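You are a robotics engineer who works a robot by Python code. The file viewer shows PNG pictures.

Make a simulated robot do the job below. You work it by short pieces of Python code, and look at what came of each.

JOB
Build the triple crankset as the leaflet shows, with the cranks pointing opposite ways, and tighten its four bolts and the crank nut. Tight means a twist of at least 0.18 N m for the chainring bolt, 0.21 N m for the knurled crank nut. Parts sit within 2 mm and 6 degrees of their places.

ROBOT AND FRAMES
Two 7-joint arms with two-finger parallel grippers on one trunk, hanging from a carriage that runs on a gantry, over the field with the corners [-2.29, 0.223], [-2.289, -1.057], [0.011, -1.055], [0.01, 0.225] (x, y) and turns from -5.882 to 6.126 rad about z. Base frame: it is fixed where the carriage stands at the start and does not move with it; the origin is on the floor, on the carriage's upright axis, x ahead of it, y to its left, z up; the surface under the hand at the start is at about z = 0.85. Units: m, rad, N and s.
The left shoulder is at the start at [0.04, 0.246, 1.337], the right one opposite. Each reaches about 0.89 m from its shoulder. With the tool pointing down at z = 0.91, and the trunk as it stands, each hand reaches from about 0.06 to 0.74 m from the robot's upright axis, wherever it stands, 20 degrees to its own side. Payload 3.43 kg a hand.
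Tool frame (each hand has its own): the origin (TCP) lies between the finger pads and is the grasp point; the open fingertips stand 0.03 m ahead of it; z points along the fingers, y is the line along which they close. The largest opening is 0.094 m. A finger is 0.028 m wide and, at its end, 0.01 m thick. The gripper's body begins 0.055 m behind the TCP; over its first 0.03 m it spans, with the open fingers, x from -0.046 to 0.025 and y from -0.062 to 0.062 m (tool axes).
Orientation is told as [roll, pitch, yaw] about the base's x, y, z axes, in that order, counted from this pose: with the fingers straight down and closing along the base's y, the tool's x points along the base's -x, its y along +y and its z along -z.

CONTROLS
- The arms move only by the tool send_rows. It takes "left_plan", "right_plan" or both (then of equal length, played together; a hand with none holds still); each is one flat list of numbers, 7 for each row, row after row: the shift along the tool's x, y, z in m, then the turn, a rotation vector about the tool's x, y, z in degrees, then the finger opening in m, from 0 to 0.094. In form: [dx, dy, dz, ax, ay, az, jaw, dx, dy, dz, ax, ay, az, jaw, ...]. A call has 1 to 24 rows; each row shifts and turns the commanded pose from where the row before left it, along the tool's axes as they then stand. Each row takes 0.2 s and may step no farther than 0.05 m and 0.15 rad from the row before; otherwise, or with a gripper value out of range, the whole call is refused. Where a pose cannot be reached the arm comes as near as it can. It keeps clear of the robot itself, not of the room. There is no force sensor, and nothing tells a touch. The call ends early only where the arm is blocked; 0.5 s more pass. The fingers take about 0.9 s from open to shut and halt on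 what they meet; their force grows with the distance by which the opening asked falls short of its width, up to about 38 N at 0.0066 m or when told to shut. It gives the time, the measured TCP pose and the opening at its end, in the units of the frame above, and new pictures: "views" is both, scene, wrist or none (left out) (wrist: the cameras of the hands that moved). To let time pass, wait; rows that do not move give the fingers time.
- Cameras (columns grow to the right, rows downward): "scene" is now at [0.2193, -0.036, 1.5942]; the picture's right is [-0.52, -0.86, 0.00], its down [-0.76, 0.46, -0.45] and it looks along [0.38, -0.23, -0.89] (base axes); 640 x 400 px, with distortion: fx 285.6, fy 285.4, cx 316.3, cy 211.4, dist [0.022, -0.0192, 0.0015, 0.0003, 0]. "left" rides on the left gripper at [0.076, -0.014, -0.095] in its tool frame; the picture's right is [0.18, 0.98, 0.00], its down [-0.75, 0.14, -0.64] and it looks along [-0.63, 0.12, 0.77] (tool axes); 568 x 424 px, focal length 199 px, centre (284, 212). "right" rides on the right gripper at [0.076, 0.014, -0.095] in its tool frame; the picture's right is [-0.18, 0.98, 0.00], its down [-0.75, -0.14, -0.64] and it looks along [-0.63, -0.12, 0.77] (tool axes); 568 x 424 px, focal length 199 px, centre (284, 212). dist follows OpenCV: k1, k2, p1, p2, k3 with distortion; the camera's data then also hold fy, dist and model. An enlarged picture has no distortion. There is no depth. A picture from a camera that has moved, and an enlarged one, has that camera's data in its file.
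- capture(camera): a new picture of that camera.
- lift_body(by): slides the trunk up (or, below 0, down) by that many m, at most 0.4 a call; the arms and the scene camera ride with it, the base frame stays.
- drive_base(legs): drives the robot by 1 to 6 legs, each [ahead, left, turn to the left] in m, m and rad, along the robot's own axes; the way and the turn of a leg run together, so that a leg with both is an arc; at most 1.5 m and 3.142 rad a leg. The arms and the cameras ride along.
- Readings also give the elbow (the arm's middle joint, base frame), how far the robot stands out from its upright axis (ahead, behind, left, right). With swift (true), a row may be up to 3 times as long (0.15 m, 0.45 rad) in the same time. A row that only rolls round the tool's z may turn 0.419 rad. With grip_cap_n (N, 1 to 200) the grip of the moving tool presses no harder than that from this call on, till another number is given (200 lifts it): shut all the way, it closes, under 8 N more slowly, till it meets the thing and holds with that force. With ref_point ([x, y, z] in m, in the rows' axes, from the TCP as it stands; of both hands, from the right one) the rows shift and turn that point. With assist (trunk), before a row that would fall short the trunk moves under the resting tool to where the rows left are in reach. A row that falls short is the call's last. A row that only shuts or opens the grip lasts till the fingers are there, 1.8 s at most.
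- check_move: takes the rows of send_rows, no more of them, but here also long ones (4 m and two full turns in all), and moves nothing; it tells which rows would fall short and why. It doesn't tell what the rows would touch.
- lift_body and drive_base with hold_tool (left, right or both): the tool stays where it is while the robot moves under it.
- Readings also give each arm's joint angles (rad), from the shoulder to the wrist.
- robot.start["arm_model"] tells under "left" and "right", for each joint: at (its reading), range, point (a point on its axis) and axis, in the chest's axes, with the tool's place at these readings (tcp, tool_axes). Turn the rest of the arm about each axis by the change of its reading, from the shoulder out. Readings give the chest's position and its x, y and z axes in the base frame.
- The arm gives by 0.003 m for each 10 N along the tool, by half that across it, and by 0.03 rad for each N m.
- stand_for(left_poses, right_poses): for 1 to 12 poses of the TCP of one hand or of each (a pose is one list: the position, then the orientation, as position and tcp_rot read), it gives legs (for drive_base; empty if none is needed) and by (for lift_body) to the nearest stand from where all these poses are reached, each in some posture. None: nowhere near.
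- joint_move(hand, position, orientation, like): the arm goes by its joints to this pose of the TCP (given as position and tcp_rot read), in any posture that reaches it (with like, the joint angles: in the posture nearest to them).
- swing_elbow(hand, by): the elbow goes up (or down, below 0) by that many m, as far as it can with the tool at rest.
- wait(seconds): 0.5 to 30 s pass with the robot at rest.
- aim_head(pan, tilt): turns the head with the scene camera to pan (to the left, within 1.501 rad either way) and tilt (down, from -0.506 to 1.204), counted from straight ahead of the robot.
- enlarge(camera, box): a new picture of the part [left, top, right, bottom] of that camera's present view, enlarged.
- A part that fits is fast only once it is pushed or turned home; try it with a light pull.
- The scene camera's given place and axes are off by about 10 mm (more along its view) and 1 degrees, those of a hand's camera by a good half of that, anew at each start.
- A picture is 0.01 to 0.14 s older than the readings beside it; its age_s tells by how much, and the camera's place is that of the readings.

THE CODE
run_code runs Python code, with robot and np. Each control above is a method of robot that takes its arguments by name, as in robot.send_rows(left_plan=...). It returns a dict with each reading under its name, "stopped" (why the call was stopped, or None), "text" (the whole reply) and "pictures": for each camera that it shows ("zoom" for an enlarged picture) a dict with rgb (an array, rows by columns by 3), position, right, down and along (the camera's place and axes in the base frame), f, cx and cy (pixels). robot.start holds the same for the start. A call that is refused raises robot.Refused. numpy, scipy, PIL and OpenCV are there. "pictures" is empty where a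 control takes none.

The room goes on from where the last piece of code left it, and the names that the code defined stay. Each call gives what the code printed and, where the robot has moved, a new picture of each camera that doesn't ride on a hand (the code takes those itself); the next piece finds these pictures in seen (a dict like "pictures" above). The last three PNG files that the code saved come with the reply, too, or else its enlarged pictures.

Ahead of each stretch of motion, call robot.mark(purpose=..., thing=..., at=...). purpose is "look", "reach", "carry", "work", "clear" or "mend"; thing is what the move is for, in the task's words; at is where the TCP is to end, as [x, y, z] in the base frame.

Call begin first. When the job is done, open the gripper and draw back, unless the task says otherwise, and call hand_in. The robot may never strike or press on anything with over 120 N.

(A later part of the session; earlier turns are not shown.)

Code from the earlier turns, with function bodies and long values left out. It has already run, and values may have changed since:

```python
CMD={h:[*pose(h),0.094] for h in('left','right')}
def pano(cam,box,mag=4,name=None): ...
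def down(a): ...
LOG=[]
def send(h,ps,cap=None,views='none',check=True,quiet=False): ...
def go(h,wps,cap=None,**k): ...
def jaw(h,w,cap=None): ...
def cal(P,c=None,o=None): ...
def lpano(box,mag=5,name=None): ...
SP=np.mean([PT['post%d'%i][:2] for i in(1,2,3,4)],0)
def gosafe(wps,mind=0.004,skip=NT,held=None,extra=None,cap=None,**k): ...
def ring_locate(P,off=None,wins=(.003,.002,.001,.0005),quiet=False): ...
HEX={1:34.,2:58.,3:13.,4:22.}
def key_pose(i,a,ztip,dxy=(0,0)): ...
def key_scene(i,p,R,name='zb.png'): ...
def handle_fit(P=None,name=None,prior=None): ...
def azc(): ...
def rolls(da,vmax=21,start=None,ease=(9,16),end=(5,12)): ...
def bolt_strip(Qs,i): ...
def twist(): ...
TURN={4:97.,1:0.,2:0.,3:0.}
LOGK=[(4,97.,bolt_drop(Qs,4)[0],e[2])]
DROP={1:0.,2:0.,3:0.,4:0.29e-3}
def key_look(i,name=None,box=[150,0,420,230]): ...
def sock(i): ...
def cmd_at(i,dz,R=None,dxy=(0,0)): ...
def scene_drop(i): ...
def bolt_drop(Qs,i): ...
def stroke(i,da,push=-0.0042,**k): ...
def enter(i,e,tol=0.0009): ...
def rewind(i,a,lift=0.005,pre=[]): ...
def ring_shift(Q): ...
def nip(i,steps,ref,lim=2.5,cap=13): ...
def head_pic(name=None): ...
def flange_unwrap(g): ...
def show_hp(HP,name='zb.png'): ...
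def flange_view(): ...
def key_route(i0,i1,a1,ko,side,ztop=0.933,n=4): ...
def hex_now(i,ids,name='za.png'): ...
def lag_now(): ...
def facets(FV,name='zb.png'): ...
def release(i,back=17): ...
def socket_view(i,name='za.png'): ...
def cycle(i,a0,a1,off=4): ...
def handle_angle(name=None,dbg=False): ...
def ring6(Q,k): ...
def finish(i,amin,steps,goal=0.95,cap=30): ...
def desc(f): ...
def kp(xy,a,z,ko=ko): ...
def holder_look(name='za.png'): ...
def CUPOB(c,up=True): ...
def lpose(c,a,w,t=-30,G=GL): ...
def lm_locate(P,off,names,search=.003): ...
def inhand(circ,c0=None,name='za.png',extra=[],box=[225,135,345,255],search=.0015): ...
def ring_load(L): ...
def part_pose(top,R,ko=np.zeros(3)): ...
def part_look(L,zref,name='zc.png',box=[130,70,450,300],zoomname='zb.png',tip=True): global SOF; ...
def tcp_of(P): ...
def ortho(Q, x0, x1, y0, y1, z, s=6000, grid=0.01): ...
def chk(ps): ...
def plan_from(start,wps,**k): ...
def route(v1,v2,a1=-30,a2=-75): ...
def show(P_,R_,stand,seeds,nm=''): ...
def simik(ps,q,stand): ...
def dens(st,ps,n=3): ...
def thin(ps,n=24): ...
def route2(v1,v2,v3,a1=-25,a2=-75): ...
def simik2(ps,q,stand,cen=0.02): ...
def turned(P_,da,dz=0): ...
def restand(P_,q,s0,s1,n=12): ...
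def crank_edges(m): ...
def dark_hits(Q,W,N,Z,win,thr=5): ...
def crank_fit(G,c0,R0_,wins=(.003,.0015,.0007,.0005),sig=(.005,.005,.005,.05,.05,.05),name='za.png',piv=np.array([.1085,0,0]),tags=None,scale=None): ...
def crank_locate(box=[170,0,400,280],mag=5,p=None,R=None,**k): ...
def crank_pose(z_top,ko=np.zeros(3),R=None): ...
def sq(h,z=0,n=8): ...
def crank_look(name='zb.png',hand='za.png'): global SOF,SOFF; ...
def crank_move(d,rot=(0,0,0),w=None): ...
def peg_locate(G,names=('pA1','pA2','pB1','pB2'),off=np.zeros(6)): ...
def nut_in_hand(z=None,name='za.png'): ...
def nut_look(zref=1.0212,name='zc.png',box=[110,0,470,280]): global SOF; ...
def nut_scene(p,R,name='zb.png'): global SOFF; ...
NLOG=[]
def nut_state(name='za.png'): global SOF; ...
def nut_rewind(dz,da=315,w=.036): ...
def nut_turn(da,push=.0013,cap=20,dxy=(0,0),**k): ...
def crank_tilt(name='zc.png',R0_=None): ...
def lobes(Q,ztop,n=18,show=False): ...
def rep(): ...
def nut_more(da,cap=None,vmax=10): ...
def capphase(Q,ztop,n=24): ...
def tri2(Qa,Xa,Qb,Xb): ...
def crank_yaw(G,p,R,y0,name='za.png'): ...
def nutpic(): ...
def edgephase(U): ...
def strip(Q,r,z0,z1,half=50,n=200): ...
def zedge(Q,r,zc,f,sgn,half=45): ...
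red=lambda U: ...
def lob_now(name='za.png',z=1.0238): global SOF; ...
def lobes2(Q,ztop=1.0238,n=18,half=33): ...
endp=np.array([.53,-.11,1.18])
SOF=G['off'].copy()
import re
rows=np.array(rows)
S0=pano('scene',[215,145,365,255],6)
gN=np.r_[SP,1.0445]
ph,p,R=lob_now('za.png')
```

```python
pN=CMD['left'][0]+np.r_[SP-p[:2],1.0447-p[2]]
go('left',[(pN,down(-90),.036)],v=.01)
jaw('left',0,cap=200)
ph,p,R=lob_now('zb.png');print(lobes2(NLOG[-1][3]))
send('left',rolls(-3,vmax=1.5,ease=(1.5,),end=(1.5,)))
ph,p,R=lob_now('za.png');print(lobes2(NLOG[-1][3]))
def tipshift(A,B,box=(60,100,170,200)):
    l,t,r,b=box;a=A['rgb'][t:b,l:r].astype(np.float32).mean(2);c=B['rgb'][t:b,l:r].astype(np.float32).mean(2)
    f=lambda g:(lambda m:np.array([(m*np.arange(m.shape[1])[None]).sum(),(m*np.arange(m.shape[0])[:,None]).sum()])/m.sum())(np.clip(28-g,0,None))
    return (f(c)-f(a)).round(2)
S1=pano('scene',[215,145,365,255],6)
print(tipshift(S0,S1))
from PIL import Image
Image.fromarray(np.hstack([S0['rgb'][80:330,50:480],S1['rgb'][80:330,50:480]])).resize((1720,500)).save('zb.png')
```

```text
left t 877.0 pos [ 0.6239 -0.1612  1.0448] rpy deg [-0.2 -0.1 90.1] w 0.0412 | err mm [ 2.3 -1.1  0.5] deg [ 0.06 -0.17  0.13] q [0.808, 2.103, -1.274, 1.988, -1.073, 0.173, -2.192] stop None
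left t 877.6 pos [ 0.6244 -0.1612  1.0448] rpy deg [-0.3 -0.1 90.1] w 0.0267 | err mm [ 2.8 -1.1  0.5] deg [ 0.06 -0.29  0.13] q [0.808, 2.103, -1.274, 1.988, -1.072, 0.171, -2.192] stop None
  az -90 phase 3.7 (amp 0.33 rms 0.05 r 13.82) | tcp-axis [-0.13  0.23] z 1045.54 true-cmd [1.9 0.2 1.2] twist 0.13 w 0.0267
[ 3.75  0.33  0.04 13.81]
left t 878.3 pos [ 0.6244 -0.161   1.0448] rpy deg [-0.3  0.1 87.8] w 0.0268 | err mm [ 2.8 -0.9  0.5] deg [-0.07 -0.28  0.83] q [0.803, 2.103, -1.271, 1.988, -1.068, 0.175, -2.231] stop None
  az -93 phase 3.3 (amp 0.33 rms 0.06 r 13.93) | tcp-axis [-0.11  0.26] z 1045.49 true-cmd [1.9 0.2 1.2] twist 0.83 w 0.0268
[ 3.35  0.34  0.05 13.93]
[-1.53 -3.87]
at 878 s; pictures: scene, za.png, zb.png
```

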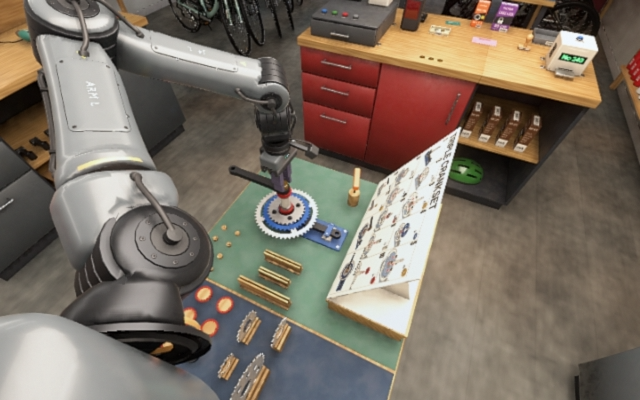

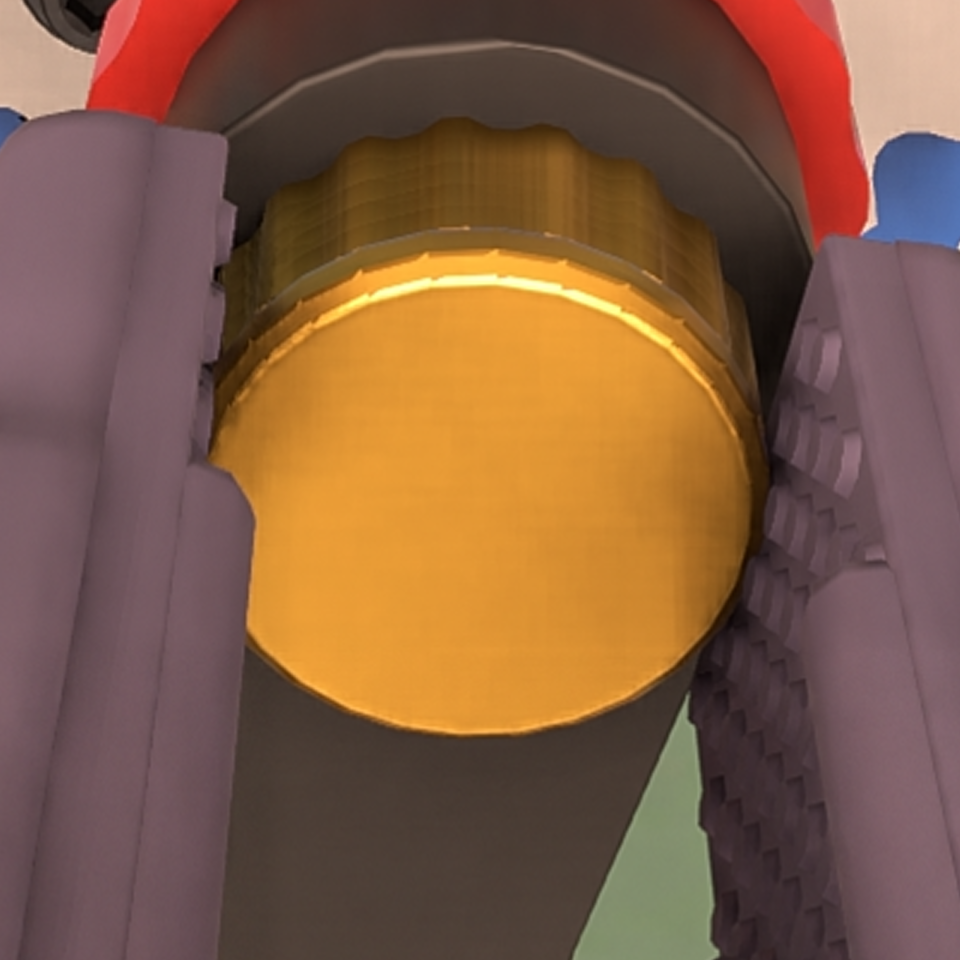

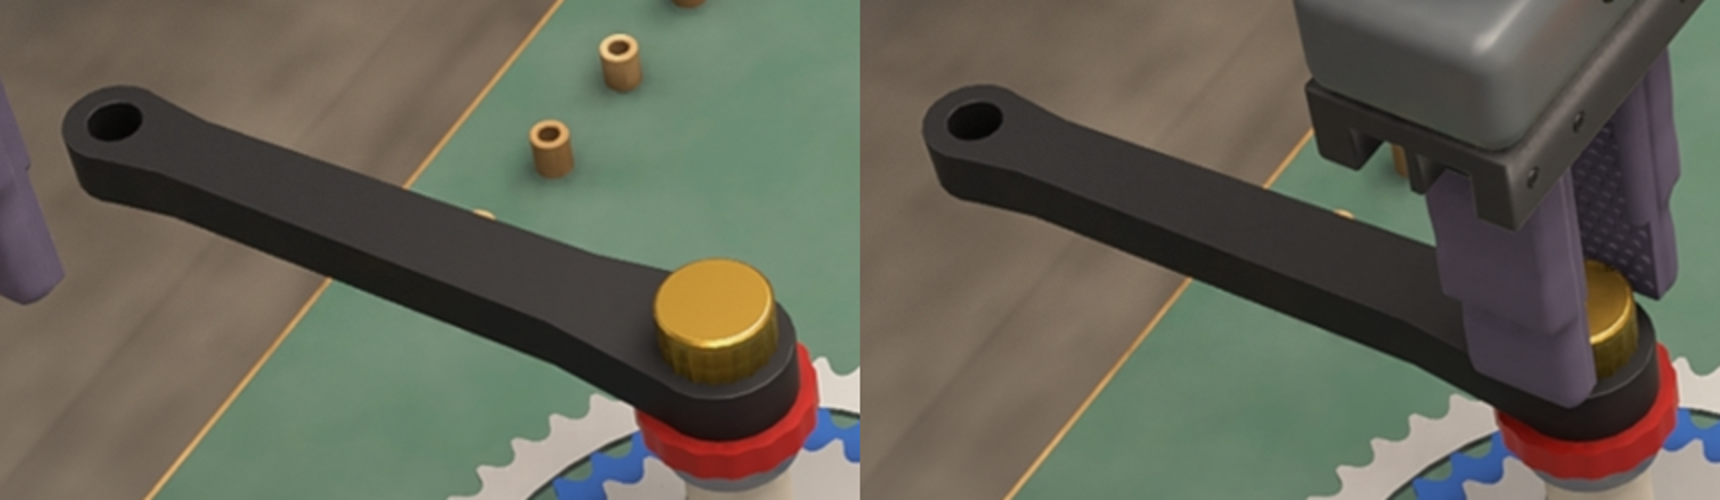

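```python
robot.mark(purpose='clear',thing='knurled crank nut',at=[float(x) for x in endp])
p0,R0,w0=CMD['left']
send('left',[(p0,R0,.044)],cap=200,check=False,quiet=True)
gosafe([(p0+np.array([0,0,.055]),R0,.062),(endp,down(-95),.094)],skip=(),mind=.002,v=.04,blend=.025)
G=lpano([110,0,470,280],5);p,R=ring_locate(G,off=SOF,quiet=True);y=crank_yaw(G,p,R,-.3,name='za.png')
SOF=G['off'].copy();Z=lpano([165,25,245,95],6);Z['off']=SOF.copy();print(lobes2(cal(Z)))
S=pano('scene',[215,145,365,255],6,'zb.png')
```

```text
clearance mm: finger/nutseat 6.9@0, finger/crankseat 10.7@0, finger/thread 17.2@0, finger/spindle 17.2@0
left t 881.0 pos [ 0.531  -0.1106  1.1815] rpy deg [-0.3  0.2 85.3] w 0.0929 | err mm [ 1.  -0.6  1.5] deg [-0.2  -0.27  0.31] q [0.934, 2.56, -1.101, 2.274, -1.264, 0.438, -2.353] stop None
  crank hole in tool mm [ 40.94 -96.34 170.96] change mm [-0.28 -0.05 -1.7 ] deg [0.96 0.02 0.02] edges 142/156 [34 74 12  2  8 12]
crank hole [ 0.05 -0.29] top z 1.0093 deg [-0.02  0.96 -0.28]
[ 3.58  0.33  0.06 13.91]
at 881 s; pictures: scene, za.png, zb.png
```

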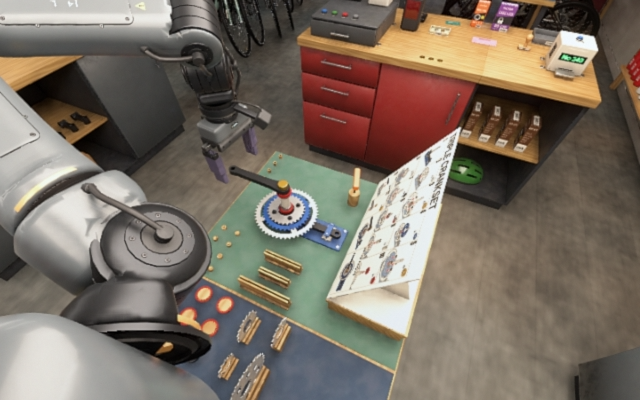

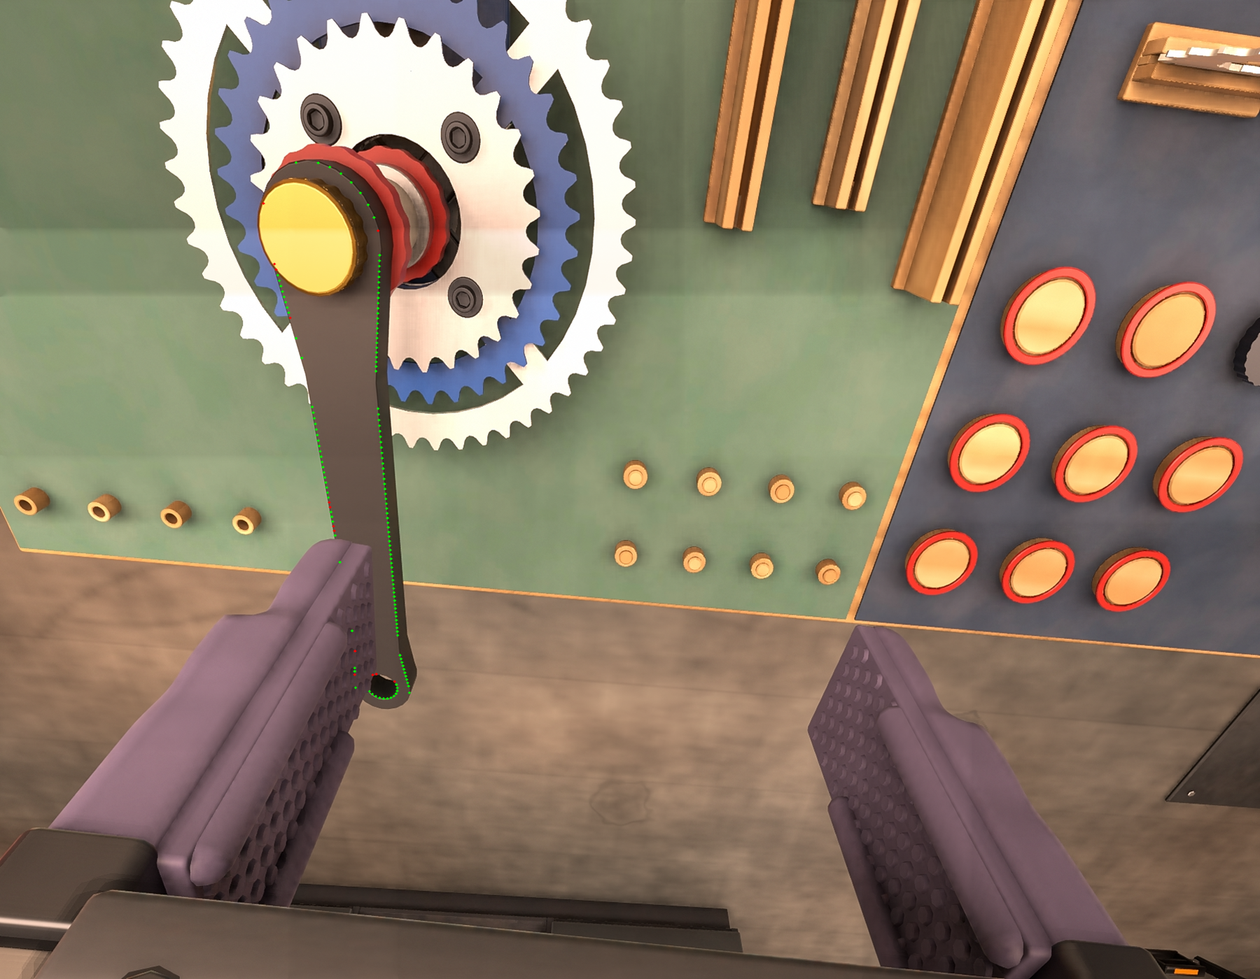

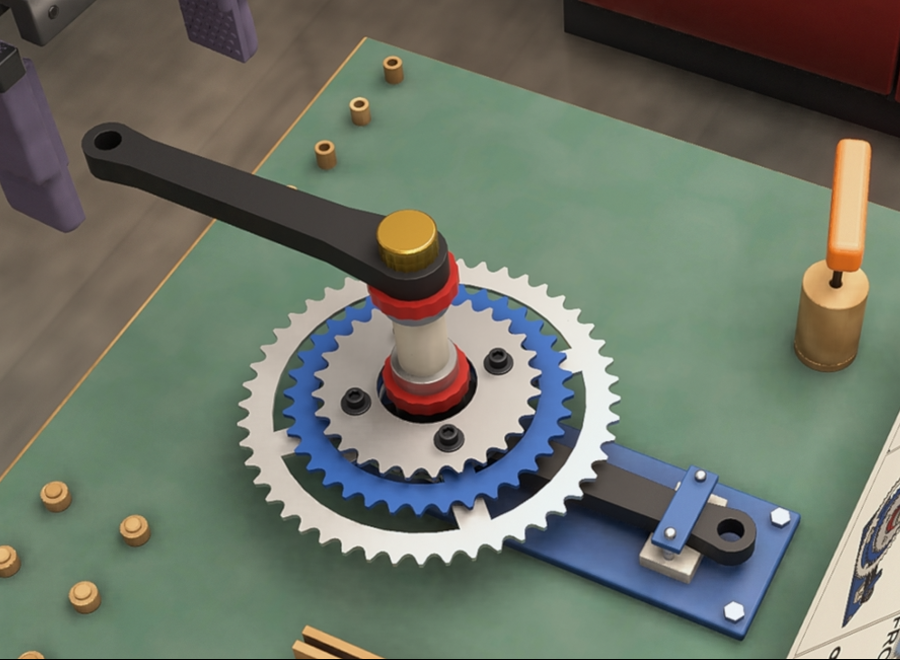

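Request:
hand_in()

```text
Handed in.
```

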